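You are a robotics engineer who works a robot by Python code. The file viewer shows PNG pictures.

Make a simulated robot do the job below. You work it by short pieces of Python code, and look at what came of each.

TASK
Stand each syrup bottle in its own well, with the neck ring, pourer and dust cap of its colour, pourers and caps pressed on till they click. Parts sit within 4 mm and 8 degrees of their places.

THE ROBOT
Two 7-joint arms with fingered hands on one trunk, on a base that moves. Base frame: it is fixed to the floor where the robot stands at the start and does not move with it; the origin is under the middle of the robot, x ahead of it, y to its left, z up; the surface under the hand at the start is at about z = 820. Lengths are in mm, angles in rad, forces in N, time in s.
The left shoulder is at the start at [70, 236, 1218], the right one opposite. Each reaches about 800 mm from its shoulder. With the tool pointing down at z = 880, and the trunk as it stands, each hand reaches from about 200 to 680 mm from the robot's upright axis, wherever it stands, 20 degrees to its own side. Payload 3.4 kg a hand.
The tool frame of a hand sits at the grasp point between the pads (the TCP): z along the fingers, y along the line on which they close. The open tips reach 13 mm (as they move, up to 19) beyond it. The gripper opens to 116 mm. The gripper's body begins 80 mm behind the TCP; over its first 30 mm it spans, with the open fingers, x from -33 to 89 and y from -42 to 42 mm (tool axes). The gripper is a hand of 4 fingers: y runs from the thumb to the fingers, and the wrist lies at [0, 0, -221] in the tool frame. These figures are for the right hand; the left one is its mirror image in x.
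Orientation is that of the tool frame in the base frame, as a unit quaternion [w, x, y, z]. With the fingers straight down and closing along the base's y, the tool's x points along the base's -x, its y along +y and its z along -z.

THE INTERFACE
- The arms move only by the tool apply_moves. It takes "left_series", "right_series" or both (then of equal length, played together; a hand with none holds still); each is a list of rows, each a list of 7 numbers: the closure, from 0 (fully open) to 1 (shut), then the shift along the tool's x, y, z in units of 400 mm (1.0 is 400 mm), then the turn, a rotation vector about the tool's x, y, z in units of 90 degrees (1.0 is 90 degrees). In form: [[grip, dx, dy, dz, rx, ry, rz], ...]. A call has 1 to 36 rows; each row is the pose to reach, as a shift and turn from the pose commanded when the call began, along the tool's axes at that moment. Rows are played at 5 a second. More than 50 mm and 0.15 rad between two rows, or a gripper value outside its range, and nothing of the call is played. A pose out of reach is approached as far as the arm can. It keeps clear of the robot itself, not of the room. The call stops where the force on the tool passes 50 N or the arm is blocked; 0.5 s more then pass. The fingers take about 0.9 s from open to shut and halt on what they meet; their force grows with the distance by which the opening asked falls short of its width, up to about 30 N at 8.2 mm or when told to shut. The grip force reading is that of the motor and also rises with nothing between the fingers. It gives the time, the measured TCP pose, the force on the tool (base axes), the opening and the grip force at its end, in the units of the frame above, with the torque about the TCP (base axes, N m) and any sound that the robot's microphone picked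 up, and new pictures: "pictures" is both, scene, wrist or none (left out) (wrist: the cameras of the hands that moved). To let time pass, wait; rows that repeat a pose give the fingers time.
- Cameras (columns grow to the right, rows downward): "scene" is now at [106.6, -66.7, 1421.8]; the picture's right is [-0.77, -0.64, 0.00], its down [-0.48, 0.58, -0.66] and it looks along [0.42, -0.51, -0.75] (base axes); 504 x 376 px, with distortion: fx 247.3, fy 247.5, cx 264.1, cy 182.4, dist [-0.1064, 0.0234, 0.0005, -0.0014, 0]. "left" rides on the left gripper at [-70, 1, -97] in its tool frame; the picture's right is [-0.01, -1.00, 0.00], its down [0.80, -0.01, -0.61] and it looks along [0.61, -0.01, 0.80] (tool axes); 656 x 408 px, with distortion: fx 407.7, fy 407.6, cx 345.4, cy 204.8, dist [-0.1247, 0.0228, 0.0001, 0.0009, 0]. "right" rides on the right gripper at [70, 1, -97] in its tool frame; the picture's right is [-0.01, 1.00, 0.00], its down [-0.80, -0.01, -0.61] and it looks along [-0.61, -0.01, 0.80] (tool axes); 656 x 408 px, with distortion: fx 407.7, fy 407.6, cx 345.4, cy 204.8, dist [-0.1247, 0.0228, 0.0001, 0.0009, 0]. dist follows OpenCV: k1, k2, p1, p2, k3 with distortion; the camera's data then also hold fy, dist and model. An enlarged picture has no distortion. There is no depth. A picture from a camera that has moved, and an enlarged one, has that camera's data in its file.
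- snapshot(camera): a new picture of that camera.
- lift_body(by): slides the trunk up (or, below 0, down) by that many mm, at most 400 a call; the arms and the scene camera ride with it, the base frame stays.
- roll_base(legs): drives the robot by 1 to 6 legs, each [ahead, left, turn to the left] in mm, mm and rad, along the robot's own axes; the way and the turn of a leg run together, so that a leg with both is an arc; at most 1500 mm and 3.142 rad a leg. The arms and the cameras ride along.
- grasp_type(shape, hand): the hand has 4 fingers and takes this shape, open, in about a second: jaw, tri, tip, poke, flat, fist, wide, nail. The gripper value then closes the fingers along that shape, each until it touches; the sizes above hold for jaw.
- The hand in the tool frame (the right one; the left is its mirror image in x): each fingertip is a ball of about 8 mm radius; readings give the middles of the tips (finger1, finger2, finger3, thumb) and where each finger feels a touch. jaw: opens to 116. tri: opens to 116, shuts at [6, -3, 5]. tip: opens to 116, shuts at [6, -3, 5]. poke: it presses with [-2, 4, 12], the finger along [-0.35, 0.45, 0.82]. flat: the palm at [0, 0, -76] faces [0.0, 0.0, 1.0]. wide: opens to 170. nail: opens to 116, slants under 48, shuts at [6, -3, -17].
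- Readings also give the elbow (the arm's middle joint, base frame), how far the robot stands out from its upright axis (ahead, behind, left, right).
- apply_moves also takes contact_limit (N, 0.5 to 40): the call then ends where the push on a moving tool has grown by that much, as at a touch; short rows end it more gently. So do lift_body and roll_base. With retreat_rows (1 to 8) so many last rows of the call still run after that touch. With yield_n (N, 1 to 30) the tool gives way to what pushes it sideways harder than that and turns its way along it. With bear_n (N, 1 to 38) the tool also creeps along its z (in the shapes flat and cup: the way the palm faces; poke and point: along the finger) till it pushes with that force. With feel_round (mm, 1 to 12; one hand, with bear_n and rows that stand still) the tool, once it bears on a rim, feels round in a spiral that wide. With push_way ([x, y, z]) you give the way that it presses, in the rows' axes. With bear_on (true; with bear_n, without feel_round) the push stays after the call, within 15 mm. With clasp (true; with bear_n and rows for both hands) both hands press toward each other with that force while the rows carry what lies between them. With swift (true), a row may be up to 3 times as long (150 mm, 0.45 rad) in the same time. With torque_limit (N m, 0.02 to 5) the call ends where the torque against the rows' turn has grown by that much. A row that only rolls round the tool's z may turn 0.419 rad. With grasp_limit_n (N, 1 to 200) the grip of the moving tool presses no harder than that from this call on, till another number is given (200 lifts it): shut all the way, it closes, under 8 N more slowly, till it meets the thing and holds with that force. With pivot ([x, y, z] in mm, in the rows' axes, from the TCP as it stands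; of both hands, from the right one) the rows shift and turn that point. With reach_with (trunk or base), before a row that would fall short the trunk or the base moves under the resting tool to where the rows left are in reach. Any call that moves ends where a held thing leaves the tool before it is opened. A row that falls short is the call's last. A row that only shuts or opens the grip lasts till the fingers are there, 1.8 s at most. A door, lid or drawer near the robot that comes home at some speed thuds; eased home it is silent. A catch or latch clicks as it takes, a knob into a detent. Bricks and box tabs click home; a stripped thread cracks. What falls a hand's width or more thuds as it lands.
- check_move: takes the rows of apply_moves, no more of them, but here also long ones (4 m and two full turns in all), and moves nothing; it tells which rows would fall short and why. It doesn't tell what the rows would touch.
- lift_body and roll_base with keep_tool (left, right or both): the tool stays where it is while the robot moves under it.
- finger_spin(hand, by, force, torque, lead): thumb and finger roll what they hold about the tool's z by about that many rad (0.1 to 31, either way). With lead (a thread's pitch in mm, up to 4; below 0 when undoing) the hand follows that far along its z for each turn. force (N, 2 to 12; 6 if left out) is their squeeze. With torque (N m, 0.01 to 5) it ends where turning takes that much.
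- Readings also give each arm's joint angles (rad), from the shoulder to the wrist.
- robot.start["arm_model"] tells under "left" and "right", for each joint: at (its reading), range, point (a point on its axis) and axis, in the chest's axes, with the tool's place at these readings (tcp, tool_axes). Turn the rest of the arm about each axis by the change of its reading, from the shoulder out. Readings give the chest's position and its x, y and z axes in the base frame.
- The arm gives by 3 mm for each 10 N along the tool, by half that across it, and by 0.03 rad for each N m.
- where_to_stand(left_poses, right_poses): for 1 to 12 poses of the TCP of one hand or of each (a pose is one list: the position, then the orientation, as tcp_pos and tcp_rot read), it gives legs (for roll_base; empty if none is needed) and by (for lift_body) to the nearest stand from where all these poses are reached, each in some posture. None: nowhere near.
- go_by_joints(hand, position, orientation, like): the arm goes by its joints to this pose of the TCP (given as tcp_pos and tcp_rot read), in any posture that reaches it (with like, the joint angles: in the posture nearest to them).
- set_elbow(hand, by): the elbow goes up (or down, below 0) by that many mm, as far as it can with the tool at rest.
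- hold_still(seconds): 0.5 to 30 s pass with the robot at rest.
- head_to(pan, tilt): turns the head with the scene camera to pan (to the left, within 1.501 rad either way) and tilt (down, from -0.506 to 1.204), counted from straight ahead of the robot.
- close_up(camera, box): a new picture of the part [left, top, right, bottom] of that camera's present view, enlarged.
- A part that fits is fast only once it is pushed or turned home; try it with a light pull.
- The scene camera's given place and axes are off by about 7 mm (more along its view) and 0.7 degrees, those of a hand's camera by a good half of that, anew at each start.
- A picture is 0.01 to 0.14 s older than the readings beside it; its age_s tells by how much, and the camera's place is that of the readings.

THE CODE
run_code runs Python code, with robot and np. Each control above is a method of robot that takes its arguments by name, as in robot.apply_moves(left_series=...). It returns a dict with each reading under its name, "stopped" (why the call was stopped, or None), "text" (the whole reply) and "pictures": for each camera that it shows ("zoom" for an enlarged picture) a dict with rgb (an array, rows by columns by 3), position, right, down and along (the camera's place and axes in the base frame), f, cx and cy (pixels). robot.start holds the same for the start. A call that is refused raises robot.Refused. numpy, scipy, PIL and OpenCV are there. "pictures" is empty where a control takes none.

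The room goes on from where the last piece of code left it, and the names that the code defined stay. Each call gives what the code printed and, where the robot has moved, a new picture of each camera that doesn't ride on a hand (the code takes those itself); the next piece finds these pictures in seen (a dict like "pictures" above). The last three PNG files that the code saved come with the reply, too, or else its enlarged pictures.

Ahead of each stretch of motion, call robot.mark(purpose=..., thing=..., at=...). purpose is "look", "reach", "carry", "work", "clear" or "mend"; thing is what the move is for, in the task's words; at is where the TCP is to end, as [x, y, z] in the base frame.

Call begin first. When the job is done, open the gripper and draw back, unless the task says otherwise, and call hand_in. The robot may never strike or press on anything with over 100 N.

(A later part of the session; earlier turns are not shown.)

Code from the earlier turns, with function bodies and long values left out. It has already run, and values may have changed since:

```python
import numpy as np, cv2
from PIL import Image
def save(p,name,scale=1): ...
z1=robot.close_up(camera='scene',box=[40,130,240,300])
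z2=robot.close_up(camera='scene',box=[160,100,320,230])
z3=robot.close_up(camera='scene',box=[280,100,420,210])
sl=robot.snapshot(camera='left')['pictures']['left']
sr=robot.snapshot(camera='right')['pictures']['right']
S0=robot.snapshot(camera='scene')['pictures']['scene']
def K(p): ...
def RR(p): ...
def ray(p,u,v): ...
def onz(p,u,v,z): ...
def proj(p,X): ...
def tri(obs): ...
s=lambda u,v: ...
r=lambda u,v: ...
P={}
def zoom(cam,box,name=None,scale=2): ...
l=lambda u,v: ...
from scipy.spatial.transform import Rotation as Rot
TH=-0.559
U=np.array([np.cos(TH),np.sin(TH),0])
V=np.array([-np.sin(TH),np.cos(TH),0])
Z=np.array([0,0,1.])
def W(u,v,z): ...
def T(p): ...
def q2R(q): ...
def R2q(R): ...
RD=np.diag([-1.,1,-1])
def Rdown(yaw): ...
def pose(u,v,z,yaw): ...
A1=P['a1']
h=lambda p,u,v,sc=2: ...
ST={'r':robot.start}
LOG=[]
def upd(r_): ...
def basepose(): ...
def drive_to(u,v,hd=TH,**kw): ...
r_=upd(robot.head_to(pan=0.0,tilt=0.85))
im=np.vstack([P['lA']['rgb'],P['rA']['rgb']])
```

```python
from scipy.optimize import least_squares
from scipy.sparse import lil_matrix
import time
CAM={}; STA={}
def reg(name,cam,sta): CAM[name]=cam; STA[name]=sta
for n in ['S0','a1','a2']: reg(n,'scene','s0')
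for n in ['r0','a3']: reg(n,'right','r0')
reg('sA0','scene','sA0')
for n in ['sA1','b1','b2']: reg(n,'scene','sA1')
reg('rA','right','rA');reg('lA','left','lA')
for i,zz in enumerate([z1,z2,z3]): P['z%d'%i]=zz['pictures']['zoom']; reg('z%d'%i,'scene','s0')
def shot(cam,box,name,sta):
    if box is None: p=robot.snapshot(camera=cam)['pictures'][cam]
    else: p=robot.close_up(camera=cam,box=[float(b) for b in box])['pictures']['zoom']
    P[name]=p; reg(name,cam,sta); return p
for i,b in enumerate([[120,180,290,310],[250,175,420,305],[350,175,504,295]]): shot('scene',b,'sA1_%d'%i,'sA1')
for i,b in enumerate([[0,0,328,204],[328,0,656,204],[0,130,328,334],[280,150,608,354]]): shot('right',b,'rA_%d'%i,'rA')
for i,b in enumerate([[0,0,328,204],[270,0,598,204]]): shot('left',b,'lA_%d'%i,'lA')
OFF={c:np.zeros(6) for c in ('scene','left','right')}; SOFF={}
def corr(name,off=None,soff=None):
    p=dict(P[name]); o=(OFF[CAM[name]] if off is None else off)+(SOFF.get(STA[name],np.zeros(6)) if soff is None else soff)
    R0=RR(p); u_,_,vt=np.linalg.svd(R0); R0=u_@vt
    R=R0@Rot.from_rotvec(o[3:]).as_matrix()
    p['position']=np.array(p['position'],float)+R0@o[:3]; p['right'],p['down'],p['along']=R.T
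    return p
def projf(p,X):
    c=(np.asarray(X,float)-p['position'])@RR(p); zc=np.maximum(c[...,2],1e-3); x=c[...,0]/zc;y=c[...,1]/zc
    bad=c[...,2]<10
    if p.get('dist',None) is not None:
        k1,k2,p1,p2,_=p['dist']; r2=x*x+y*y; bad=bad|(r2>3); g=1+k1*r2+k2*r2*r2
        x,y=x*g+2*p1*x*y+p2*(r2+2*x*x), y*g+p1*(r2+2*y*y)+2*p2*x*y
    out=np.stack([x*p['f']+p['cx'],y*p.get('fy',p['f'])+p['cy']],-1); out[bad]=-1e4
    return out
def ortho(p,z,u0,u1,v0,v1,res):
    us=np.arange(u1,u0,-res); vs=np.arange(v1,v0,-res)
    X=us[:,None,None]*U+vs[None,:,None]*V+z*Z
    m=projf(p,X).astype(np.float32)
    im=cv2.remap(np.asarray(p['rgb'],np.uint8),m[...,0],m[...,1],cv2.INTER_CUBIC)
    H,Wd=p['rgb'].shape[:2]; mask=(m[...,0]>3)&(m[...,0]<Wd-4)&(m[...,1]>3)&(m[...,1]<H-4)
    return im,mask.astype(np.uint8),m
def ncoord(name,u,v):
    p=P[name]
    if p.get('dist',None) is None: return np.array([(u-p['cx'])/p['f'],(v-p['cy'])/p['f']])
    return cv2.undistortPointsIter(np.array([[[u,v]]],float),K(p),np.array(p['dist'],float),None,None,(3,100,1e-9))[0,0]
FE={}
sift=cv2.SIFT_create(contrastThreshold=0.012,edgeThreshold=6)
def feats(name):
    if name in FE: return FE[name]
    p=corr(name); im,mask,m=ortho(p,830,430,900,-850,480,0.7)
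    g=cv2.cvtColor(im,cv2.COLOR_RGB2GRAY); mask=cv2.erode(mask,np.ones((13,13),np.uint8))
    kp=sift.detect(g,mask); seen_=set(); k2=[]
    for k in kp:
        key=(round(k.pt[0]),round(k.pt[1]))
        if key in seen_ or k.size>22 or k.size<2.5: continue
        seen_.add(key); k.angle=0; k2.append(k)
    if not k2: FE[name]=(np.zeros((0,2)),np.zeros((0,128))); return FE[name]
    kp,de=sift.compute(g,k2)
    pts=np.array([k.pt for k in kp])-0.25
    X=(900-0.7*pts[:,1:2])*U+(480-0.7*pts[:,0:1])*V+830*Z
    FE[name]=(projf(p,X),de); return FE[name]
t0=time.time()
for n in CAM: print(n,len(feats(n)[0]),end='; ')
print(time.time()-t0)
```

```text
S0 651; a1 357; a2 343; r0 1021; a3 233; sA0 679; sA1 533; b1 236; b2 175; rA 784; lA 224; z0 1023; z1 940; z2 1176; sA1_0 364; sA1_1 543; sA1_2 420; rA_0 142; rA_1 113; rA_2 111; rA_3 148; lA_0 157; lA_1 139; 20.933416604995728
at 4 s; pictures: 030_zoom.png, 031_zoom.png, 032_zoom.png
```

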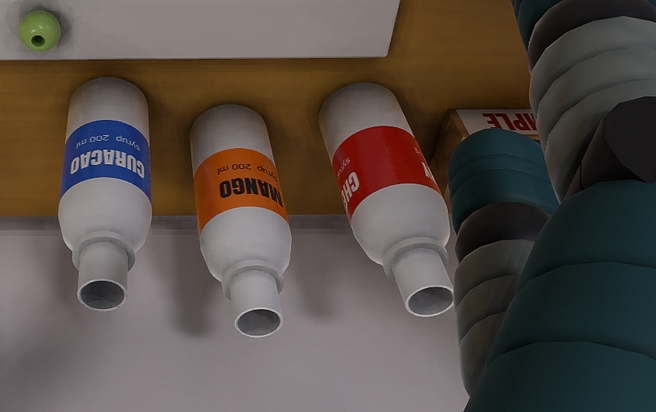

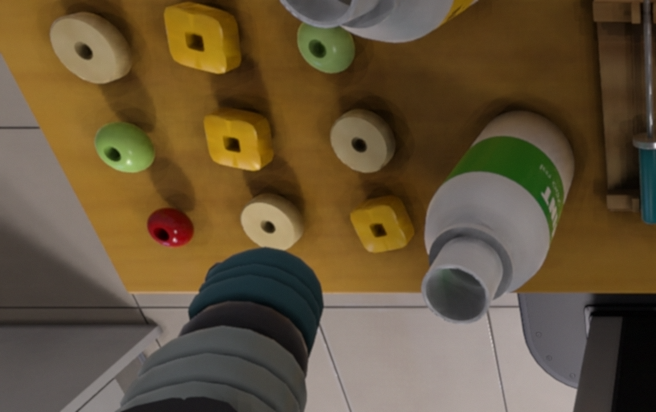

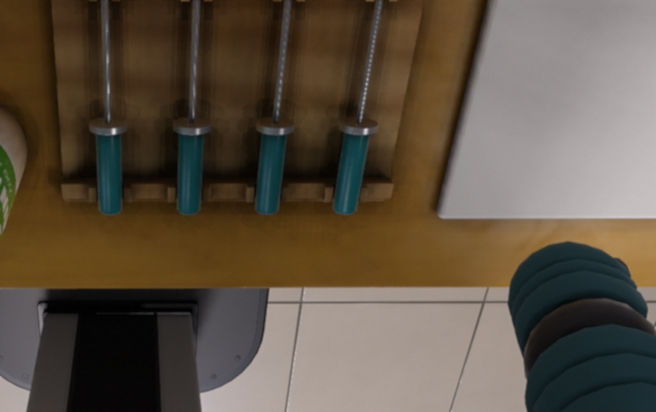

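```python
import itertools
def ncoords(name,uv):
    p=P[name]; uv=np.asarray(uv,float).reshape(-1,2)
    if p.get('dist',None) is None: q=(uv-[p['cx'],p['cy']])/p['f']
    else: q=cv2.undistortPointsIter(uv.reshape(-1,1,2),K(p),np.array(p['dist'],float),None,None,(3,100,1e-9)).reshape(-1,2)
    q=np.c_[q,np.ones(len(q))]; return q/np.linalg.norm(q,axis=1,keepdims=True)
def rayray(pa,da,pb,db):
    ra=da@RR(pa).T; rb=db@RR(pb).T; n=np.cross(ra,rb); nn=np.linalg.norm(n,axis=1); n=n/nn[:,None]
    b=pb['position']-pa['position']; d=n@b
    ta=np.einsum('ij,ij->i',np.cross(b,rb),n)/nn; tb=np.einsum('ij,ij->i',np.cross(b,ra),n)/nn
    X=0.5*(pa['position']+ra*ta[:,None]+pb['position']+rb*tb[:,None])
    return d,X,ta,tb
MT={}
bf=cv2.BFMatcher()
def match(a,b,gate=25):
    (ua,da),(ub,db)=feats(a),feats(b)
    if len(ua)<3 or len(ub)<3: return None
    ms=bf.knnMatch(da,db,k=2); back={m.queryIdx:m.trainIdx for m in bf.match(db,da)}
    ij=np.array([(m.queryIdx,m.trainIdx) for m,n in ms if m.distance<0.75*n.distance and m.distance<260 and back[m.trainIdx]==m.queryIdx])
    if len(ij)==0: return None
    na,nb=ncoords(a,ua[ij[:,0]]),ncoords(b,ub[ij[:,1]])
    d,X,ta,tb=rayray(corr(a),na,corr(b),nb)
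    ok=(abs(d)<gate)&(X[:,2]>790)&(X[:,2]<900)
    if ok.sum()<3: return None
    return na[ok],nb[ok]
def matchall(names=None,gate=25):
    for a,b in itertools.combinations(list(CAM),2):
        if STA[a]==STA[b] or (a,b) in MT: continue
        if names is not None and not(a in names and b in names): continue
        if np.linalg.norm(P[a]['position']-P[b]['position'])<100: continue
        MT[(a,b)]=match(a,b,gate)
matchall()
MAN={'cherry':[('a3',484,604,1.6),('b2',264,185,2),('rA_3',430,301,1),('S0',544,327,2.5),('sA0',299,367,2)],
'mango':[('b2',514,148,2),('rA_3',258,322,1),('sA0',346,322,2)],
'curacao':[('b2',787,200,2),('rA_3',102,295,1),('sA0',405,298,2)],
'mint':[('a1',303,333,2),('b1',445,388,2),('lA_0',455,293,1),('sA0',187,668,2)],
'banana':[('a1',238,98,2),('b1',396,71,2),('sA0',110,601,2)]}
def manobs(o): n,u,v,sc=o; return n,(u+.5)/sc-.5,(v+.5)/sc-.5
def mantri(os): return tri([(corr(n),u,v) for n,u,v in map(manobs,os)])
def BA(verbose=True,sp=0.7,sr_=0.0015):
    cams=['scene','left','right']; prs=[(k,v) for k,v in MT.items() if v is not None]
    for nm,os in MAN.items():
        for o1,o2 in itertools.combinations(map(manobs,os),2):
            if STA[o1[0]]!=STA[o2[0]] and np.linalg.norm(P[o1[0]]['position']-P[o2[0]]['position'])>80:
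                prs.append(((o1[0],o2[0]),(np.repeat(ncoords(o1[0],o1[1:]),3,0),np.repeat(ncoords(o2[0],o2[1:]),3,0))))
    names=sorted({n for k,v in prs for n in k}); stas=sorted({STA[n] for n in names})
    rep={}
    for n in names: rep.setdefault(STA[n],n)
    G={}
    for (a,b),(na,nb) in prs: G.setdefault((STA[a],STA[b]),[]).append((na,nb,P[a]['f'],P[b]['f']))
    G={k:(np.vstack([x[0] for x in v]),np.vstack([x[1] for x in v]),np.concatenate([np.full(len(x[0]),x[2]) for x in v]),np.concatenate([np.full(len(x[0]),x[3]) for x in v])) for k,v in G.items()}
    sig=np.concatenate([[4,4,7,.009,.009,.009],[2.5,2.5,4,.005,.005,.005],[2.5,2.5,4,.005,.005,.005]]+[[sp]*3+[sr_]*3]*len(stas))
    x0=np.concatenate([OFF[c] for c in cams]+[SOFF.get(s_,np.zeros(6)) for s_ in stas])/sig
    def res(x,raw=False):
        y=x*sig; C={s_:corr(rep[s_],y[6*cams.index(CAM[rep[s_]]):][:6],y[18+6*i:24+6*i]) for i,s_ in enumerate(stas)}
        out=[];info={}
        for (a,b),(na,nb,fa,fb) in G.items():
            d,X,ta,tb=rayray(C[a],na,C[b],nb); sg=np.sqrt((0.5*ta/fa)**2+(0.5*tb/fb)**2+0.3**2)
            e=d/sg; out.append(np.sign(e)*np.sqrt(2*np.log1p(e*e/2))*min(1,np.sqrt(40/len(e)))); info[(a,b)]=(len(d),round(float(np.median(abs(d))),2))
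        return info if raw else np.concatenate(out+[x])
    sol=least_squares(res,x0); y=sol.x*sig
    for i,c in enumerate(cams): OFF[c]=y[6*i:6*i+6]
    for i,s_ in enumerate(stas): SOFF[s_]=y[18+6*i:24+6*i]
    if verbose:
        sd=np.sqrt(np.diag(np.linalg.inv(sol.jac.T@sol.jac)))*sig; m=np.array([1,1,1,1e3,1e3,1e3])
        for i,c in enumerate(cams): print(c,OFF[c]*m,'+-',sd[6*i:6*i+6]*m)
        for s_ in stas: print(s_,SOFF[s_]*m)
        print(res(sol.x,True))
BA()
for n,os in MAN.items(): X,e=mantri(os); print(n,T(X),e)
```

```text
scene [  0.3  -3.7   6.8 -10.1  17.   -2.7] +- [1.4 2.1 2.2 2.7 2.6 2.7]
left [ 2.  -1.5 -5.3  2.9  1.4  0.9] +- [1.6 2.1 2.3 4.5 3.2 4.1]
right [ 3.3 -1.9 -0.3 -1.7  0.4 -5.5] +- [1.5 1.7 2.2 2.7 2.9 2.8]
lA [ 0.2 -0.1 -0.2  0.3  0.1  0.1]
r0 [ 0.  -0.3  0.  -0.   0.2  0.6]
rA [ 0.3  0.2 -0.  -0.1 -0.2 -1.1]
s0 [-0.1 -0.3 -0.   0.2  0.5 -0.9]
sA0 [ 0.3 -0.   0.  -1.3  0.5  0.6]
sA1 [-0.2  0.2  0.1  0.8 -0.5  0.2]
{('s0', 'r0'): (24, 1.07), ('s0', 'sA0'): (64, 0.93), ('s0', 'sA1'): (222, 0.48), ('s0', 'rA'): (135, 0.57), ('r0', 'sA0'): (10, 0.83), ('r0', 'sA1'): (24, 0.4), ('r0', 's0'): (94, 0.5), ('sA0', 'rA'): (27, 0.78), ('sA0', 's0'): (43, 0.93), ('sA0', 'lA'): (3, 3.49), ('sA1', 'rA'): (50, 0.47), ('sA1', 'lA'): (25, 0.59), ('sA1', 's0'): (61, 0.66), ('rA', 's0'): (86, 0.77), ('rA', 'sA1'): (37, 0.16), ('lA', 'sA1'): (6, 0.75), ('rA', 'sA0'): (9, 1.32), ('s0', 'lA'): (3, 0.15), ('lA', 'sA0'): (3, 0.18)}
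cherry [726.6 -67.4 975.5] [0.5, 0.9, 0.3, 1.1, 1.1]
mango [ 744.1 -151.8  974.7] [0.2, 0.1, 0.3]
curacao [ 720.1 -231.4  975.4] [0.7, 0.8, 1.2]
mint [527.2 184.2 974.6] [0.7, 0.6, 0.1, 1.4]
banana [628.1 205.5 975.3] [0.2, 0.3, 0.4]
at 4 s; pictures: none, as the robot has not moved
```

```python
BOT={n:T(mantri(os)[0]) for n,os in MAN.items()}
def circ(c,r_,n=90,R=None):
    a=np.linspace(0,2*np.pi,n,endpoint=False); d=np.c_[np.cos(a),np.sin(a),0*a]*r_
    if R is not None: d=d@R.T
    return np.asarray(c)+d
def overlay(name,circs,fn=None,scale=2,pts=(),crop=None):
    p=corr(name); im=cv2.resize(np.asarray(p['rgb'],np.uint8),None,fx=scale,fy=scale,interpolation=cv2.INTER_CUBIC)
    cols=[(0,255,255),(255,0,255),(0,255,0),(255,255,0),(255,80,80),(255,255,255)]
    for i,c in enumerate(circs):
        uv=(projf(p,circ(c[0],c[1],60))+.5)*scale-.5
        for q in uv:
            if abs(q).max()<5000: cv2.circle(im,(int(round(q[0]*16)),int(round(q[1]*16))),14,cols[(c[2] if len(c)>2 else i)%6],-1,cv2.LINE_AA,4)
    for X in pts:
        q=(projf(p,np.array([X]))[0]+.5)*scale-.5; cv2.drawMarker(im,(int(round(q[0])),int(round(q[1]))),(0,255,0),cv2.MARKER_CROSS,12,1)
    if crop: im=im[crop[1]:crop[3],crop[0]:crop[2]]
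    if fn: Image.fromarray(im).save(fn)
    return im
def botc(n,prof): b=BOT[n]; return [(W(b[0],b[1],z),r_,i) for i,(z,r_) in enumerate(prof)]
prof=[(975,13),(953,16.5),(928,26),(822,26)]
overlay('b2',sum([botc(n,prof) for n in ('cherry','mango','curacao')],[]),'o1.png')
overlay('rA_3',sum([botc(n,prof) for n in ('cherry','mango','curacao')],[]),'o2.png')
overlay('b1',sum([botc(n,prof) for n in ('mint','banana')],[]),'o3.png')
for o in ([('sA1',679,577,2),('rA',774,12,1.5),('lA',750,153,1.5),('r0',577,101,1.5)],[('sA1',250,621,2),('S0',117,738,2.5)],[('b2',170,571,2),('rA_3',388,56,1),('a3',627,226,1.6)],[('b2',858,270,2),('rA',386,398,1.5)]):
    X,e=mantri(o); print(T(X),e)
```

```text
[490.3 -60.1 824.4] [0.7, 0.9, 1.6, 0.9]
[441.  434.7 825. ] [0.5, 0.5]
[677.5 -58.6 827.6] [0.1, 0.4, 0.4]
[ 782.9 -331.1  867.5] [0.7, 0.7]
at 4 s; pictures: o1.png, o2.png, o3.png
```

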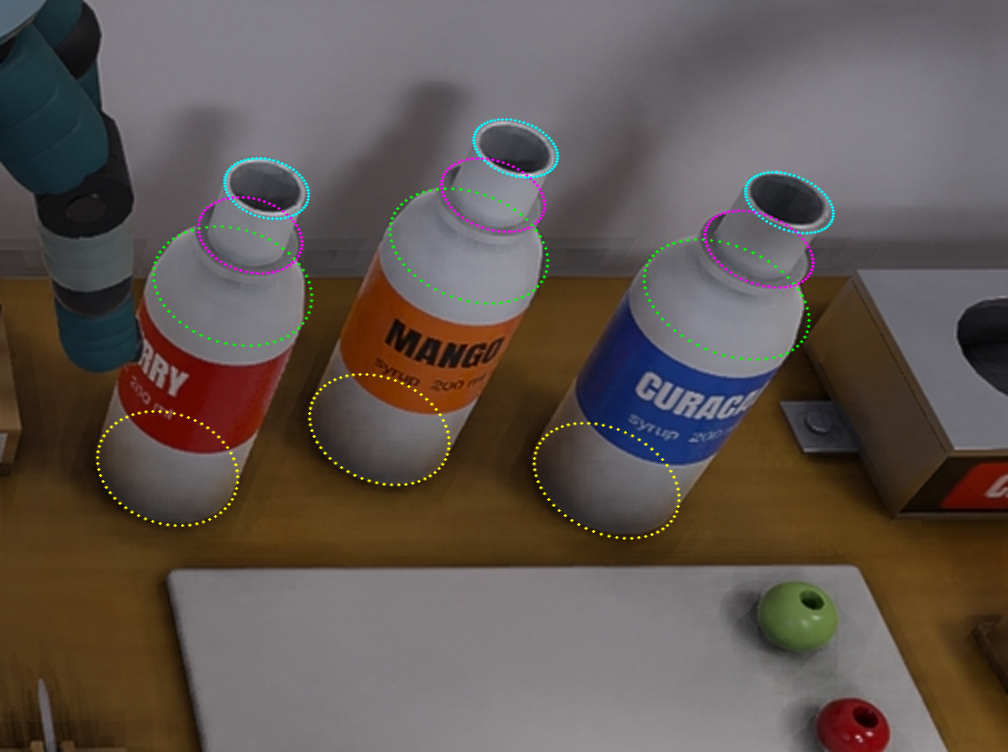

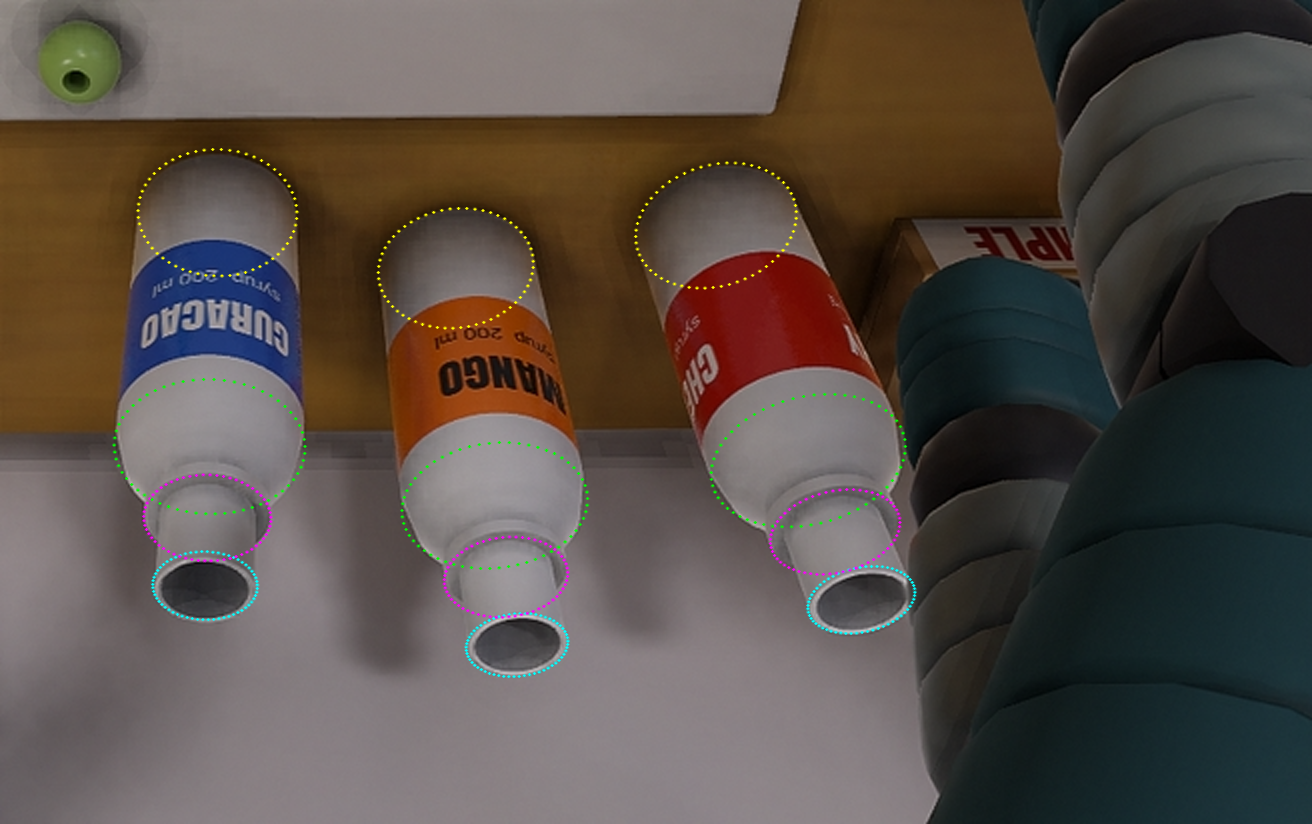

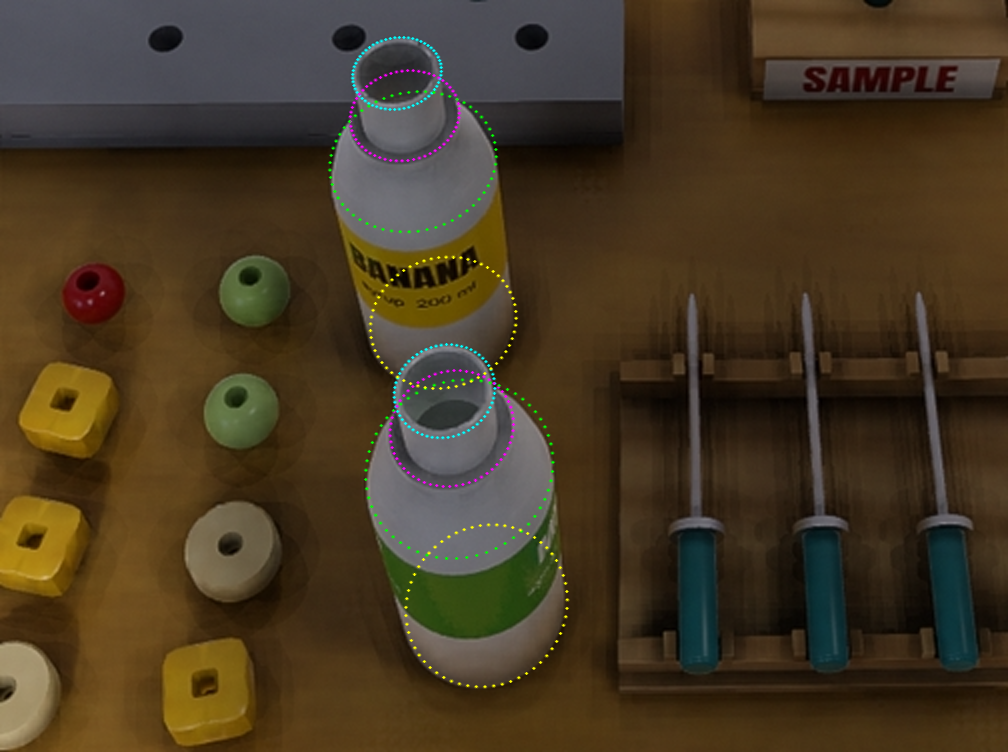

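```python
from scipy.spatial.transform import Slerp
def tcp(hand): r_=ST['r']; return np.array(r_[hand+'_tcp_pos'],float), q2R(r_[hand+'_tcp_rot'])
GR={'left':0.0,'right':0.0}
def wp(u,v,z,yaw=90,g=None,sp=42,rad=35,R=None):
    return dict(p=W(u,v,z),R=Rdown(np.radians(yaw)) if R is None else R,g=g,sp=sp,rad=rad)
def plan(hand,wps,start=None,acc=16.):
    p0,R0=tcp(hand) if start is None else start
    Ps=[p0]+[w['p'] for w in wps]; Rs=Rot.from_matrix([R0]+[w['R'] for w in wps]); Gs=[GR[hand]]
    for w in wps: Gs.append(Gs[-1] if w['g'] is None else w['g'])
    n=len(wps); N=200; s_=np.linspace(0,n,N*n+1); Ps=np.array(Ps)
    pos=np.stack([np.interp(s_,range(n+1),Ps[:,k]) for k in range(3)],1)
    for i in range(1,n):
        la,lb=np.linalg.norm(Ps[i]-Ps[i-1]),np.linalg.norm(Ps[i+1]-Ps[i])
        if min(la,lb)<1e-3: continue
        fa,fb=min(wps[i-1]['rad']/la,.5),min(wps[i-1]['rad']/lb,.5)
        if fa<=0: continue
        A=Ps[i]+(Ps[i-1]-Ps[i])*fa;B=Ps[i]+(Ps[i+1]-Ps[i])*fb; m=(s_>=i-fa)&(s_<=i+fb)
        t=np.interp(s_[m],[i-fa,i,i+fb],[0,.5,1])[:,None]; pos[m]=(1-t)**2*A+2*t*(1-t)*Ps[i]+t*t*B
    sl_=Slerp(range(n+1),Rs); rot=sl_(s_); g=np.interp(s_,range(n+1),Gs)
    dl=np.linalg.norm(np.diff(pos,axis=0),axis=1); da=(rot[:-1].inv()*rot[1:]).magnitude()
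    ds=np.maximum.reduce([dl,da*42/0.135,abs(np.diff(g))*42/0.3])+1e-7
    vm=np.array([wps[min(int(x),n-1)]['sp'] for x in (s_[:-1]+s_[1:])/2],float); v=np.r_[0,np.minimum(vm[:-1],vm[1:]),0]
    for i in range(1,len(v)): v[i]=min(v[i],np.sqrt(v[i-1]**2+2*acc*ds[i-1]))
    for i in range(len(v)-2,-1,-1): v[i]=min(v[i],np.sqrt(v[i+1]**2+2*acc*ds[i]))
    t=np.r_[0,np.cumsum(2*ds/(v[:-1]+v[1:]))]
    return dict(t=t,s=s_,pos=pos,sl=sl_,g=g,p0=p0,R0=R0,T=t[-1])
def rows(pl,n,delay=0,tot=None):
    out=[]
    for k in range(1,(tot or n+delay)+1):
        tt=pl['T']*np.clip((k-delay)/n,0,1); x=np.interp(tt,pl['t'],pl['s'])
        p=np.array([np.interp(x,pl['s'],pl['pos'][:,j]) for j in range(3)]); R=pl['sl'](min(x,pl['s'][-1])).as_matrix()
        out.append([float(np.clip(np.interp(x,pl['s'],pl['g']),0,1))]+[float(a) for a in pl['R0'].T@(p-pl['p0'])/400]+[float(a) for a in Rot.from_matrix(pl['R0'].T@R).as_rotvec()/(np.pi/2)])
    return out
def yawof(R): return np.degrees(np.arctan2(-R[:,0]@V,-R[:,0]@U))
def report(hands=('left','right')):
    r_=ST['r']; print('t',r_['t'],'stopped:',r_['stopped'],{k:v for k,v in r_.items() if 'sound' in k or 'heard' in k})
    for hd in hands:
        p,R=tcp(hd); print(hd,'uvz',T(p),'yaw %.1f'%yawof(R),'tilt(u,v) deg',np.degrees(T(R[:,2])[:2]),'F',T(r_[hd+'_force']),'gap',r_[hd+'_finger_gap'],'gf',r_[hd+'_finger_force'],'j',np.round(r_[hd+'_joint angles'],2).tolist(),'elbow',T(r_[hd+'_elbow']))
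    known=('t:','left_tcp','right_tcp','left_force','right_force','left_ft','right_ft','left_finger_','right_finger_','left_shape','right_shape','left_fingertips','right_fingertips','left_joint','right_joint','left_elbow','right_elbow','trunk travel','robot x','stands out','chest ','head pan')
    for ln in r_['text'].split('\n'):
        if not ln.startswith(known): print('  >',ln)
def go(left=None,right=None,check=False,delay={},hold=0,quiet=False,**kw):
    pls={hd:plan(hd,w) for hd,w in (('left',left),('right',right)) if w}
    n=max(max(1,int(np.ceil(p['T'])))+delay.get(hd,0) for hd,p in pls.items())
    ser={hd+'_series':rows(p,n-delay.get(hd,0),delay.get(hd,0),n+hold) for hd,p in pls.items()}
    if check: r_=robot.check_move(**ser); print(n,'rows;',r_['text']); return r_
    r_=upd(robot.apply_moves(**ser,**kw))
    for hd in pls: GR[hd]=ser[hd+'_series'][-1][0]
    if not quiet: report(list(pls))
    return r_
def mark(purpose,thing,u,v,z): robot.mark(purpose=purpose,thing=thing,at=[float(a) for a in W(u,v,z)])
b=BOT['banana'];m=BOT['mint']
go(left=[wp(b[0],b[1],1010,90,.4)],right=[wp(500,-40,1060,90,.4)],check=True)
go(left=[wp(b[0],b[1],1010,90,.4),wp(b[0],b[1],920)],check=True)
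go(right=[wp(m[0],m[1],1010,90,.4),wp(m[0],m[1],920)],left=[wp(560,420,1040)],check=True)
```

```text
15 rows; every row is in reach
left fingertips at the last pose, as now bent (base frame): [[595.0, -106.0, 1005.0], [575.0, -138.0, 1005.0], [686.0, -208.0, 1005.0], [707.0, -176.0, 1005.0]]
right fingertips at the last pose, as now bent (base frame): [[337.0, -279.0, 1056.0], [357.0, -247.0, 1056.0], [469.0, -317.0, 1056.0], [449.0, -349.0, 1056.0]]
17 rows; every row is in reach
left fingertips at the last pose, as now bent (base frame): [[595.0, -106.0, 915.0], [575.0, -138.0, 915.0], [686.0, -208.0, 915.0], [707.0, -176.0, 915.0]]
17 rows; right hand would fall short: row 11, 12, 13, 14, 15, 16, 17 (row 11: joint 1, 2 at its end (1 is at the shoulder); short by 37.0 mm and 0.122 rad; the last pose is in reach with the trunk moved by 100.0 mm; with reach_with the robot looks for a place from which the rows are in reach)
left fingertips at the last pose, as now bent (base frame): [[651.0, 112.0, 1035.0], [631.0, 80.0, 1035.0], [742.0, 10.0, 1035.0], [763.0, 42.0, 1035.0]]
right fingertips at the last pose, as now bent (base frame): [[478.0, -103.0, 916.0], [499.0, -71.0, 916.0], [611.0, -141.0, 916.0], [591.0, -173.0, 916.0]]
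at 4 s; pictures: scene
```

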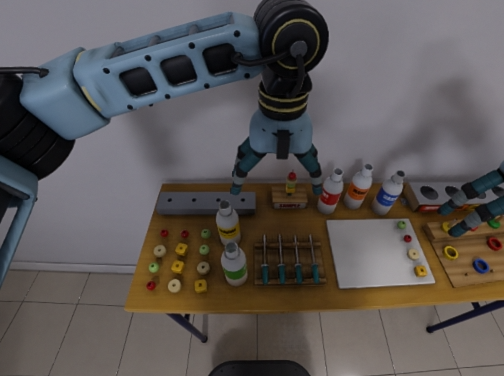

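```python
AM=robot.start['arm_model']
def fk(hand,q,full=False):
    a=AM[hand]; R=np.eye(3); t=np.zeros(3); pts=[]
    for i in range(7):
        ax=np.array(a['axis'][i]); ax=ax/np.linalg.norm(ax); pt=np.array(a['point'][i]); pts.append(R@pt+t)
        Ri=Rot.from_rotvec(ax*(q[i]-a['at'][i])).as_matrix(); t=t+R@(pt-Ri@pt); R=R@Ri
    out=(R@np.array(a['tcp'])+t, R@np.array(a['tool_axes']).T)
    return out+(pts,) if full else out
def ik(hand,p,R,q0):
    rg=np.array(AM[hand]['range']); mid=rg.mean(1); hw=(rg[:,1]-rg[:,0])/2
    def f(q):
        a,b=fk(hand,q); return np.r_[(a-p),200*Rot.from_matrix(b@R.T).as_rotvec(),2*((q-mid)/hw)**3]
    s_=least_squares(f,np.clip(q0,rg[:,0]+.03,rg[:,1]-.03),bounds=(rg[:,0]+.02,rg[:,1]-.02))
    return s_.x,np.linalg.norm(s_.fun[:6]),np.min(np.minimum(s_.x-rg[:,0],rg[:,1]-s_.x)),fk(hand,s_.x,True)[2][3]
def tst(hand,base,up,u,v,z,yaw=90):
    p=np.array([u-base[0]-5,v-base[1]+3,z-1219-up]); R=Rot.from_euler('z',np.radians(yaw)).as_matrix()@RD
    q,e,mg,el=ik(hand,p,R,np.array([1.2,.6,-1.0,1.5,-1.2,1.5,.5])); return 'err %.0f margin %.2f q %s elbow %s'%(e,mg,np.round(q,1),np.round(el))
for up in (0,60,120):
    print('up',up)
    for z in (920,1030): print(' R mint',z,tst('right',(165,132),up,527,184,z)); print(' L ban',z,tst('left',(165,132),up,628,205,z))
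    for base in ((230,-500),):
        for hd,u,v,z in (('left',727,-67,920),('left',735,-548,1060),('left',735,-715,920),('right',735,-715,1060),('right',735,-380,1060),('right',520,-380,835),('right',720,-231,920)):
            print(' ',base,hd,u,v,z,tst(hd,base,up,u,v,z))
for n,(u,v) in dict(w1=(768,342),w2=(819,331),w3=(867,321),w4=(913,312),w5=(956,303)).items(): print(n,T(onz(corr('S0'),*s(u,v)[1:],868)))
print('feet',T(onz(corr('sA1'),430,329.5,0)),T(onz(corr('sA1'),204,340,0)),T(onz(corr('sA0'),315,236,0)),'base front',T(onz(corr('sA1'),260,360,250)))
```

```text
up 0
 R mint 920 err 0 margin 0.53 q [ 1.6  0.1 -1.8  1.7 -1.6  1.3  1.6] elbow [ 342. -241.   -8.]
 L ban 920 err 0 margin 0.64 q [ 1.5  0.5 -1.8  1.7 -1.6  1.4  1.2] elbow [322. 341. -14.]
 R mint 1030 err 0 margin 0.54 q [ 1.9  0.1 -1.8  1.8 -1.3  1.4  1.6] elbow [ 330. -245.   82.]
 L ban 1030 err 0 margin 0.55 q [ 1.8  0.5 -1.8  1.7 -1.3  1.5  1.2] elbow [314. 343.  61.]
  (230, -500) left 727 -67 920 err 0 margin 0.60 q [ 1.4  1.2 -1.5  1.4 -1.6  1.4  0.2] elbow [195. 480. -27.]
  (230, -500) left 735 -548 1060 err 0 margin 0.40 q [ 1.8  0.  -1.8  1.1 -1.3  1.5  1.1] elbow [333. 210.  66.]
  (230, -500) left 735 -715 920 err 49 margin 0.02 q [ 1.4 -0.4 -1.6  0.7 -1.8  1.3  1.1] elbow [306. 109. -47.]
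  (230, -500) right 735 -715 1060 err 0 margin 0.44 q [ 1.9  0.8 -1.8  1.6 -1.4  1.6  0.8] elbow [ 270. -412.   59.]
  (230, -500) right 735 -380 1060 err 0 margin 0.06 q [ 1.8 -0.3 -1.7  0.7 -1.3  1.6  1. ] elbow [ 312. -117.   44.]
  (230, -500) right 520 -380 835 err 0 margin 0.28 q [ 1.2 -0.1 -1.8  1.6 -1.9  1.4  1.8] elbow [ 316. -174. -100.]
  (230, -500) right 720 -231 920 err 78 margin 0.02 q [ 1.4 -0.4 -1.6  0.8 -1.8  1.2  1.2] elbow [ 305. -106.  -52.]
up 60
 R mint 920 err 0 margin 0.52 q [ 1.4  0.1 -1.8  1.7 -1.8  1.3  1.6] elbow [ 336. -239.  -59.]
 L ban 920 err 0 margin 0.69 q [ 1.4  0.5 -1.8  1.6 -1.8  1.3  1.2] elbow [319. 335. -55.]
 R mint 1030 err 0 margin 0.53 q [ 1.7  0.1 -1.8  1.8 -1.5  1.4  1.6] elbow [ 340. -243.   35.]
 L ban 1030 err 0 margin 0.60 q [ 1.7  0.5 -1.8  1.7 -1.5  1.4  1.2] elbow [320. 344.  21.]
  (230, -500) left 727 -67 920 err 0 margin 0.71 q [ 1.2  1.1 -1.5  1.3 -1.7  1.3  0.2] elbow [202. 472. -51.]
  (230, -500) left 735 -548 1060 err 0 margin 0.41 q [ 1.7  0.  -1.7  1.1 -1.4  1.5  1.1] elbow [340. 213.  28.]
  (230, -500) left 735 -715 920 err 54 margin 0.02 q [ 1.2 -0.4 -1.6  0.7 -1.9  1.2  1.1] elbow [297. 109. -80.]
  (230, -500) right 735 -715 1060 err 0 margin 0.52 q [ 1.7  0.8 -1.7  1.7 -1.5  1.5  0.8] elbow [ 273. -415.   25.]
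  (230, -500) right 735 -380 1060 err 0 margin 0.08 q [ 1.6 -0.3 -1.7  0.7 -1.5  1.5  1. ] elbow [ 318. -122.   10.]
  (230, -500) right 520 -380 835 err 0 margin 0.27 q [ 1.  -0.1 -1.8  1.4 -2.1  1.4  1.7] elbow [ 293. -171. -144.]
  (230, -500) right 720 -231 920 err 84 margin 0.02 q [ 1.2 -0.4 -1.6  0.8 -1.9  1.1  1.2] elbow [ 295. -106.  -86.]
up 120
 R mint 920 err 0 margin 0.50 q [ 1.2  0.1 -1.8  1.5 -1.9  1.3  1.5] elbow [ 321. -234. -106.]
 L ban 920 err 0 margin 0.76 q [ 1.2  0.4 -1.7  1.5 -1.9  1.2  1.1] elbow [312. 323. -93.]
 R mint 1030 err 0 margin 0.53 q [ 1.5  0.1 -1.8  1.7 -1.6  1.3  1.6] elbow [ 342. -241.  -16.]
 L ban 1030 err 0 margin 0.65 q [ 1.5  0.5 -1.8  1.7 -1.6  1.4  1.2] elbow [322. 340. -21.]
  (230, -500) left 727 -67 920 err 0 margin 0.83 q [ 1.1  1.  -1.4  1.2 -1.7  1.2  0.2] elbow [212. 458. -78.]
  (230, -500) left 735 -548 1060 err 0 margin 0.41 q [ 1.5  0.  -1.7  1.1 -1.5  1.4  1.1] elbow [341. 211. -13.]
  (230, -500) left 735 -715 920 err 64 margin 0.02 q [ 1.1 -0.4 -1.6  0.6 -2.   1.1  1.1] elbow [ 285.  109. -109.]
  (230, -500) right 735 -715 1060 err 0 margin 0.59 q [ 1.5  0.8 -1.7  1.6 -1.6  1.4  0.8] elbow [ 276. -413.  -10.]
  (230, -500) right 735 -380 1060 err 0 margin 0.07 q [ 1.5 -0.3 -1.7  0.7 -1.6  1.5  1. ] elbow [ 315. -117.  -26.]
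  (230, -500) right 520 -380 835 err 0 margin 0.24 q [ 0.9 -0.2 -1.8  1.2 -2.2  1.3  1.6] elbow [ 265. -162. -177.]
  (230, -500) right 720 -231 920 err 93 margin 0.02 q [ 1.1 -0.4 -1.6  0.7 -2.1  1.   1.2] elbow [ 281. -106. -115.]
w1 [ 740.9 -380.6  868. ]
w2 [ 742.3 -464.6  868. ]
w3 [ 743.2 -548.1  868. ]
w4 [ 743.  -632.4  868. ]
w5 [ 744.5 -717.3  868. ]
feet [ 492.3 -778.3    0. ] [486.4 409.9   0. ] [ 490.6 -764.6    0. ] base front [383.  128.9 250. ]
at 4 s; pictures: none, as the robot has not moved
```

```python
for path in ([wp(500,-40,1060,90,.4),wp(m[0],m[1],1010),wp(m[0],m[1],920)],
             [wp(560,-140,1010,60,.4),wp(560,0,1005,90,.4),wp(m[0],m[1],1005),wp(m[0],m[1],920)],
             [wp(600,-240,1030,60,.4),wp(580,0,1005,90,.4),wp(m[0],m[1],1005),wp(m[0],m[1],920)]):
    go(right=path,left=[wp(560,420,1040)],check=True)
q,e,mg,el=ik('right',np.array([540-170,-20-129,1020-1219.]),Rot.from_euler('z',np.pi/2).as_matrix()@RD,np.array([1.2,.6,-1.0,1.5,-1.2,1.5,.5])); print(np.round(q,2).tolist(),e,el)
```

```text
22 rows; right hand would fall short: row 16, 17, 18, 19, 20, 21, 22 (row 16: joint 1, 2 at its end (1 is at the shoulder); short by 12.0 mm and 0.0 rad; the last pose is in reach with the trunk moved by 100.0 mm; with reach_with the robot looks for a place from which the rows are in reach)
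left fingertips at the last pose, as now bent (base frame): [[651.0, 112.0, 1035.0], [631.0, 80.0, 1035.0], [742.0, 10.0, 1035.0], [763.0, 42.0, 1035.0]]
right fingertips at the last pose, as now bent (base frame): [[478.0, -103.0, 916.0], [499.0, -71.0, 916.0], [611.0, -141.0, 916.0], [591.0, -173.0, 916.0]]
21 rows; right hand would fall short: row 15, 16, 17, 18, 19, 20, 21 (row 15: joint 1, 2 at its end (1 is at the shoulder); short by 19.0 mm and 0.0 rad; the last pose is in reach with the trunk moved by 100.0 mm; with reach_with the robot looks for a place from which the rows are in reach)
left fingertips at the last pose, as now bent (base frame): [[651.0, 112.0, 1035.0], [631.0, 80.0, 1035.0], [742.0, 10.0, 1035.0], [763.0, 42.0, 1035.0]]
right fingertips at the last pose, as now bent (base frame): [[478.0, -103.0, 916.0], [499.0, -71.0, 916.0], [611.0, -141.0, 916.0], [591.0, -173.0, 916.0]]
23 rows; right hand would fall short: row 17, 18, 19, 20, 21, 22, 23 (row 17: joint 1, 2 at its end (1 is at the shoulder); short by 31.0 mm and 0.0 rad; the last pose is in reach with the trunk moved by 100.0 mm; with reach_with the robot looks for a place from which the rows are in reach)
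left fingertips at the last pose, as now bent (base frame): [[651.0, 112.0, 1035.0], [631.0, 80.0, 1035.0], [742.0, 10.0, 1035.0], [763.0, 42.0, 1035.0]]
right fingertips at the last pose, as now bent (base frame): [[478.0, -103.0, 916.0], [499.0, -71.0, 916.0], [611.0, -141.0, 916.0], [591.0, -173.0, 916.0]]
[1.82, 0.9, -1.75, 2.2, -1.44, 1.49, 1.28] 0.013039422089011802 [ 255.2 -430.7   43.3]
at 4 s; pictures: scene
```

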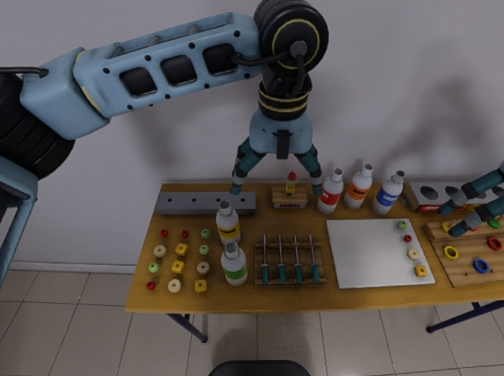

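```python
def chest(): r_=ST['r']; return np.array(r_['chest position'],float),np.array(r_['chest axes'],float).T
def ikw(hand,w,q0=(1.2,.6,-1.0,1.5,-1.2,1.5,.5)):
    c,Rc=chest(); return ik(hand,Rc.T@(w['p']-c),Rc.T@w['R'],np.array(q0))
def jpath(hand,q1):
    c,Rc=chest(); q0=np.array(ST['r'][hand+'_joint angles'])
    for t in np.linspace(0,1,9):
        p,R,pts=fk(hand,q0+(q1-q0)*t,True); print(T(Rc@p+c),np.round(T(Rc@R[:,2]),2).tolist(),'elbow',T(Rc@pts[3]+c))
q1=ikw('right',wp(m[0],m[1]-10,1050))[0]; jpath('right',q1)
mark('reach','banana syrup bottle',b[0],b[1],920)
r_=go(left=[wp(b[0],b[1],1010,90,.4)])
shot('left',None,'l1','l1'); shot('scene',[160,130,330,290],'s1','s1')
overlay('l1',botc('banana',prof)+botc('mint',prof),'o1.png',1.5); overlay('s1',botc('banana',prof)+botc('mint',prof),'o2.png')
```

```text
[ 485.2 -217.3 1129.2] [0.0, 0.0, -1.0] elbow [ 225.5 -367.6 1294.8]
[ 511.  -182.6 1112.1] [0.03, 0.22, -0.97] elbow [ 250.4 -377.1 1243.2]
[ 536.4 -130.8 1103.1] [0.01, 0.4, -0.92] elbow [ 291.7 -372.5 1203.7]
[ 554.7  -66.6 1102.3] [-0.04, 0.5, -0.87] elbow [ 343.  -354.4 1181.8]
[ 560.5    3.1 1105.4] [-0.11, 0.52, -0.84] elbow [ 396.3 -324.  1180. ]
[ 553.3   69.6 1105.4] [-0.17, 0.48, -0.86] elbow [ 443.5 -283.4 1197.4]
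[ 538.3  124.3 1096.3] [-0.18, 0.36, -0.91] elbow [ 478.  -234.9 1230.1]
[ 525.7  160.4 1076.1] [-0.13, 0.2, -0.97] elbow [ 495.  -181.4 1272. ]
[ 527.1  174.2 1050. ] [-0.0, 0.0, -1.0] elbow [ 493.1 -125.5 1315.9]
t 8.1 stopped: None {}
left uvz [ 625.8  205.9 1008.9] yaw 90.2 tilt(u,v) deg [-0.  -0.3] F [ 0.7 -0.3  0.6] gap 71.1 gf 0.0 j [1.61, 0.54, -1.57, 1.74, -1.54, 1.58, 1.21] elbow [ 490.7  480.7 1226.3]
  > left joints allow a turn about the tool's z of: [4.189, -1.745]
at 8 s; pictures: scene, o1.png, o2.png
```

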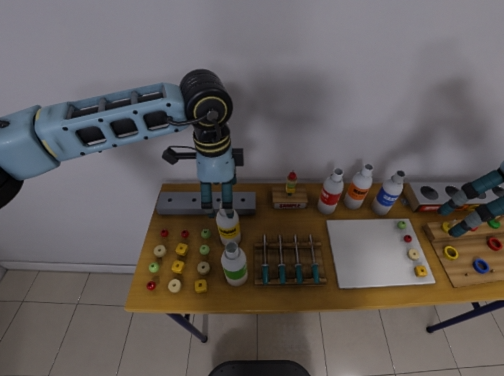

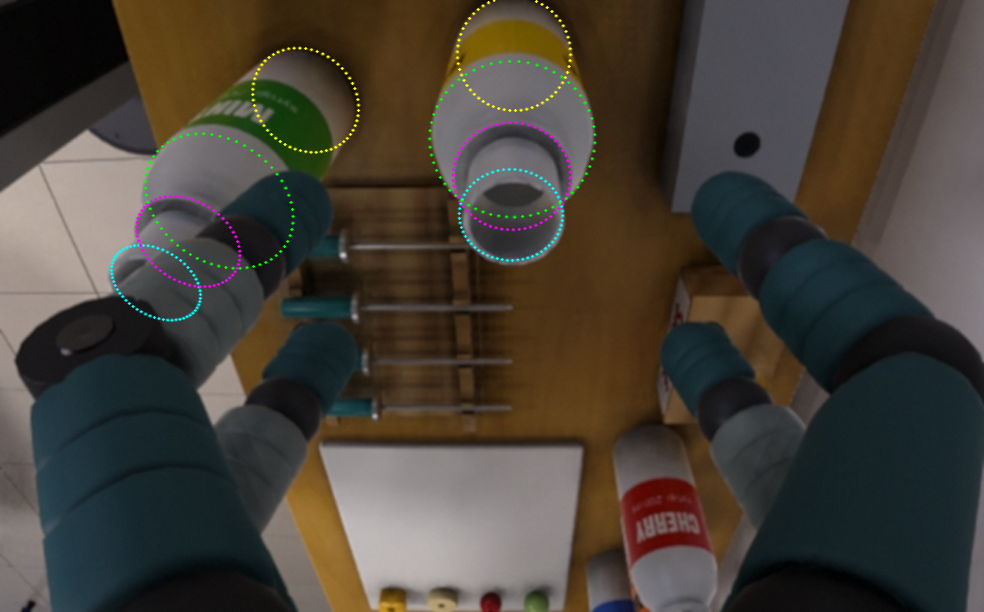

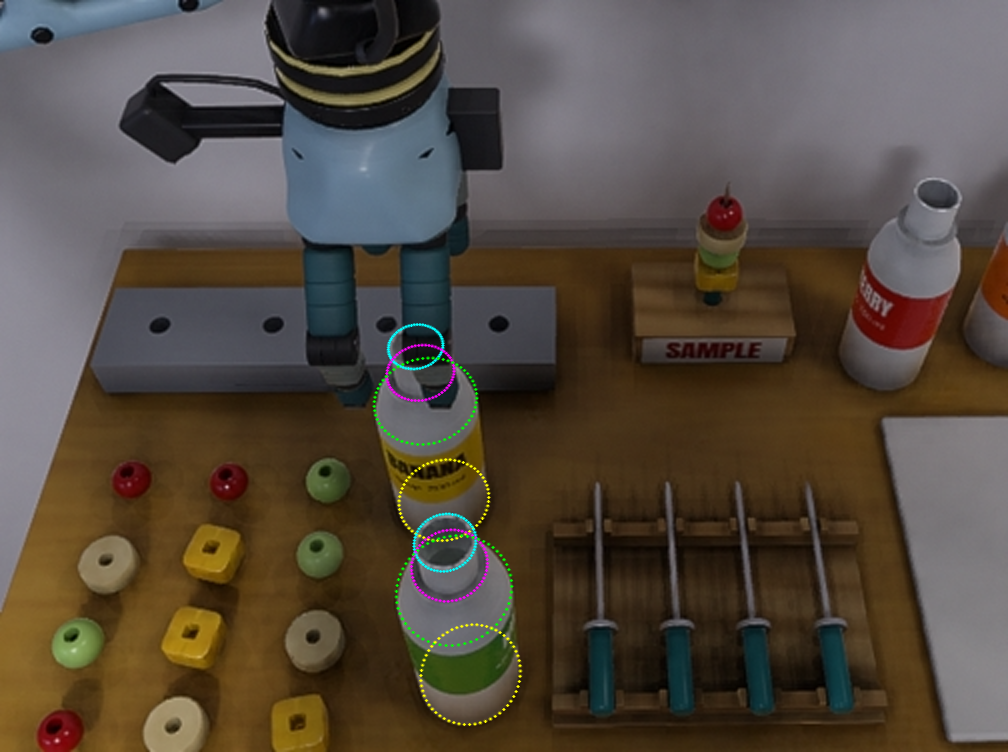

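```python
def grip(hand,g,n=1,lim=None,quiet=False,**kw):
    if lim is not None: kw['grasp_limit_n']=lim
    r_=upd(robot.apply_moves(**{hand+'_series':[[float(g),0,0,0,0,0,0]]*n},**kw)); GR[hand]=g
    if not quiet: report([hand]); print('tips',r_[hand+'_fingertips'])
    return r_
shot('left',[170,0,500,205],'l1_0','l1'); shot('left',[170,200,500,405],'l1_1','l1')
go(left=[wp(b[0],b[1],920,90,.45,sp=30)])
grip('left',1,lim=20)
shot('left',None,'l2','l2'); shot('scene',[160,150,330,290],'s2','s2')
overlay('l2',botc('banana',prof),'o1.png',1.5); overlay('s2',botc('banana',prof)+botc('mint',prof),'o2.png')
```

```text
t 9.6 stopped: None {}
left uvz [627.9 206.9 919.5] yaw 90.1 tilt(u,v) deg [-0.1  0.5] F [-0.1  0.2 -1.4] gap 64.3 gf 0.1 j [1.47, 0.51, -1.68, 1.69, -1.68, 1.44, 1.2] elbow [ 492.5  475.7 1190.7]
  > left joints allow a turn about the tool's z of: [4.189, -1.745]
t 11.4 stopped: None {}
left uvz [627.9 206.9 919.8] yaw 90.1 tilt(u,v) deg [-0.1  0.5] F [ 0.4  0.3 -0.2] gap 33.0 gf 13.6 j [1.47, 0.51, -1.68, 1.69, -1.68, 1.44, 1.2] elbow [ 492.5  475.7 1190.7]
  > left_mean force: [-0.18, -0.07, 0.11]
  > left_touch: [[-14.7, 21.5, 4.7], [15.3, 20.6, 4.3], [14.8, -21.6, 4.5], [-15.8, -19.2, 4.0]]
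  > right_mean force: [-0.1, -0.05, 0.02]
  > left joints allow a turn about the tool's z of: [4.189, -1.745]
tips [[-18.8, 24.0, 4.5], [18.7, 25.0, 5.5], [19.5, -25.5, 5.3], [-19.1, -22.4, 3.5]]
at 11 s; pictures: scene, o1.png, o2.png
```

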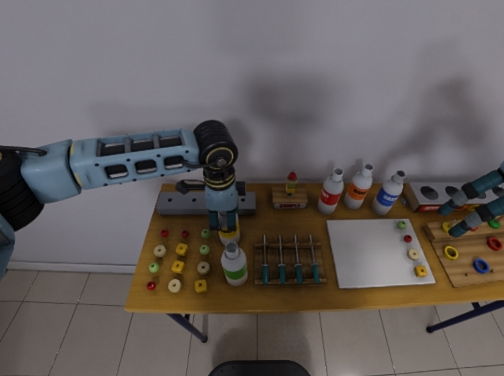

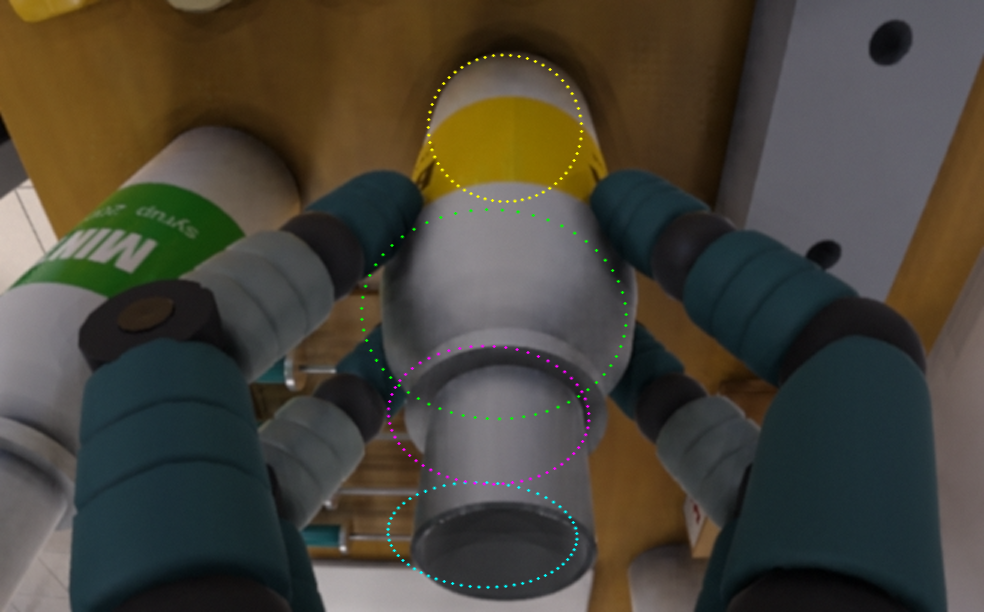

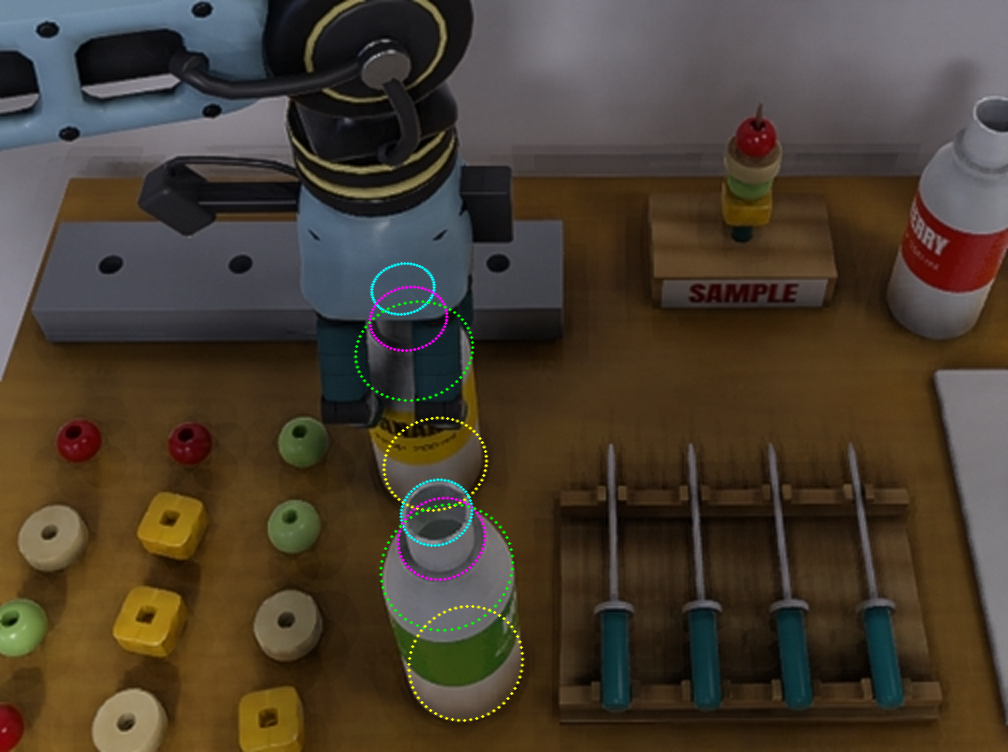

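```python
mark('carry','banana syrup bottle',743,-548,925)
go(left=[wp(b[0],b[1],1030,rad=50,sp=35),wp(570,390,1050,sp=35)])
print(ST['r']['left_force'],ST['r']['left_fingertips'])
shot('left',None,'l3','l3'); save(P['l3'],'l3.png',1.5)
if ST['r']['stopped'] is None and ST['r']['left_finger_gap']>25:
    w=wp(m[0],m[1],1020); q1=ikw('right',w)[0]
    mark('reach','mint syrup bottle',m[0],m[1],920)
    r_=upd(robot.go_by_joints(hand='right',position=[float(a) for a in w['p']],orientation=R2q(w['R']),like=[float(a) for a in q1])); report()
    shot('right',None,'r1','r1'); shot('right',[170,0,500,205],'r1_0','r1'); shot('right',[170,200,500,405],'r1_1','r1')
    overlay('r1',botc('mint',prof),'o1.png',1.5)
```

```text
t 14.2 stopped: None {}
left uvz [ 571.3  391.  1052.5] yaw 89.5 tilt(u,v) deg [ 0.  -0.2] F [ 0.2 -0.6 -0.4] gap 33.6 gf 14.3 j [1.66, 1.21, -1.48, 2.12, -1.46, 1.69, 0.91] elbow [ 364.1  612.7 1230.5]
  > left_touch: [[-14.4, 20.0, 3.5], [14.6, 21.1, 3.9], [15.3, -20.4, 3.8], [-16.0, -19.3, 4.0]]
  > left joints allow a turn about the tool's z of: [3.84, -2.094]
[-0.1, -0.6, -0.4] [[-18.6, 23.6, 4.2], [18.0, 25.1, 3.7], [19.1, -25.6, 4.5], [-19.1, -22.4, 3.5]]
t 17.2 stopped: None {}
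left uvz [ 571.6  391.6 1052.7] yaw 89.7 tilt(u,v) deg [ 0.  -0.2] F [-0.7 -0.3 -0.3] gap 34.0 gf 13.9 j [1.7, 1.21, -1.52, 2.12, -1.45, 1.68, 0.92] elbow [ 364.   612.2 1232.9]
right uvz [ 528.4  185.8 1020.2] yaw 89.8 tilt(u,v) deg [0.2 0. ] F [-0.2  0.6  0.1] gap 116.0 gf 0.0 j [1.86, 0.14, -1.75, 1.78, -1.32, 1.38, 1.59] elbow [ 504.8 -116.7 1293.8]
  > left_touch: [[-14.8, 20.3, 2.8], [14.8, 20.1, 4.1], [14.7, -21.1, 3.5], [-15.5, -18.8, 3.8]]
at 17 s; pictures: scene, l3.png, o1.png
```

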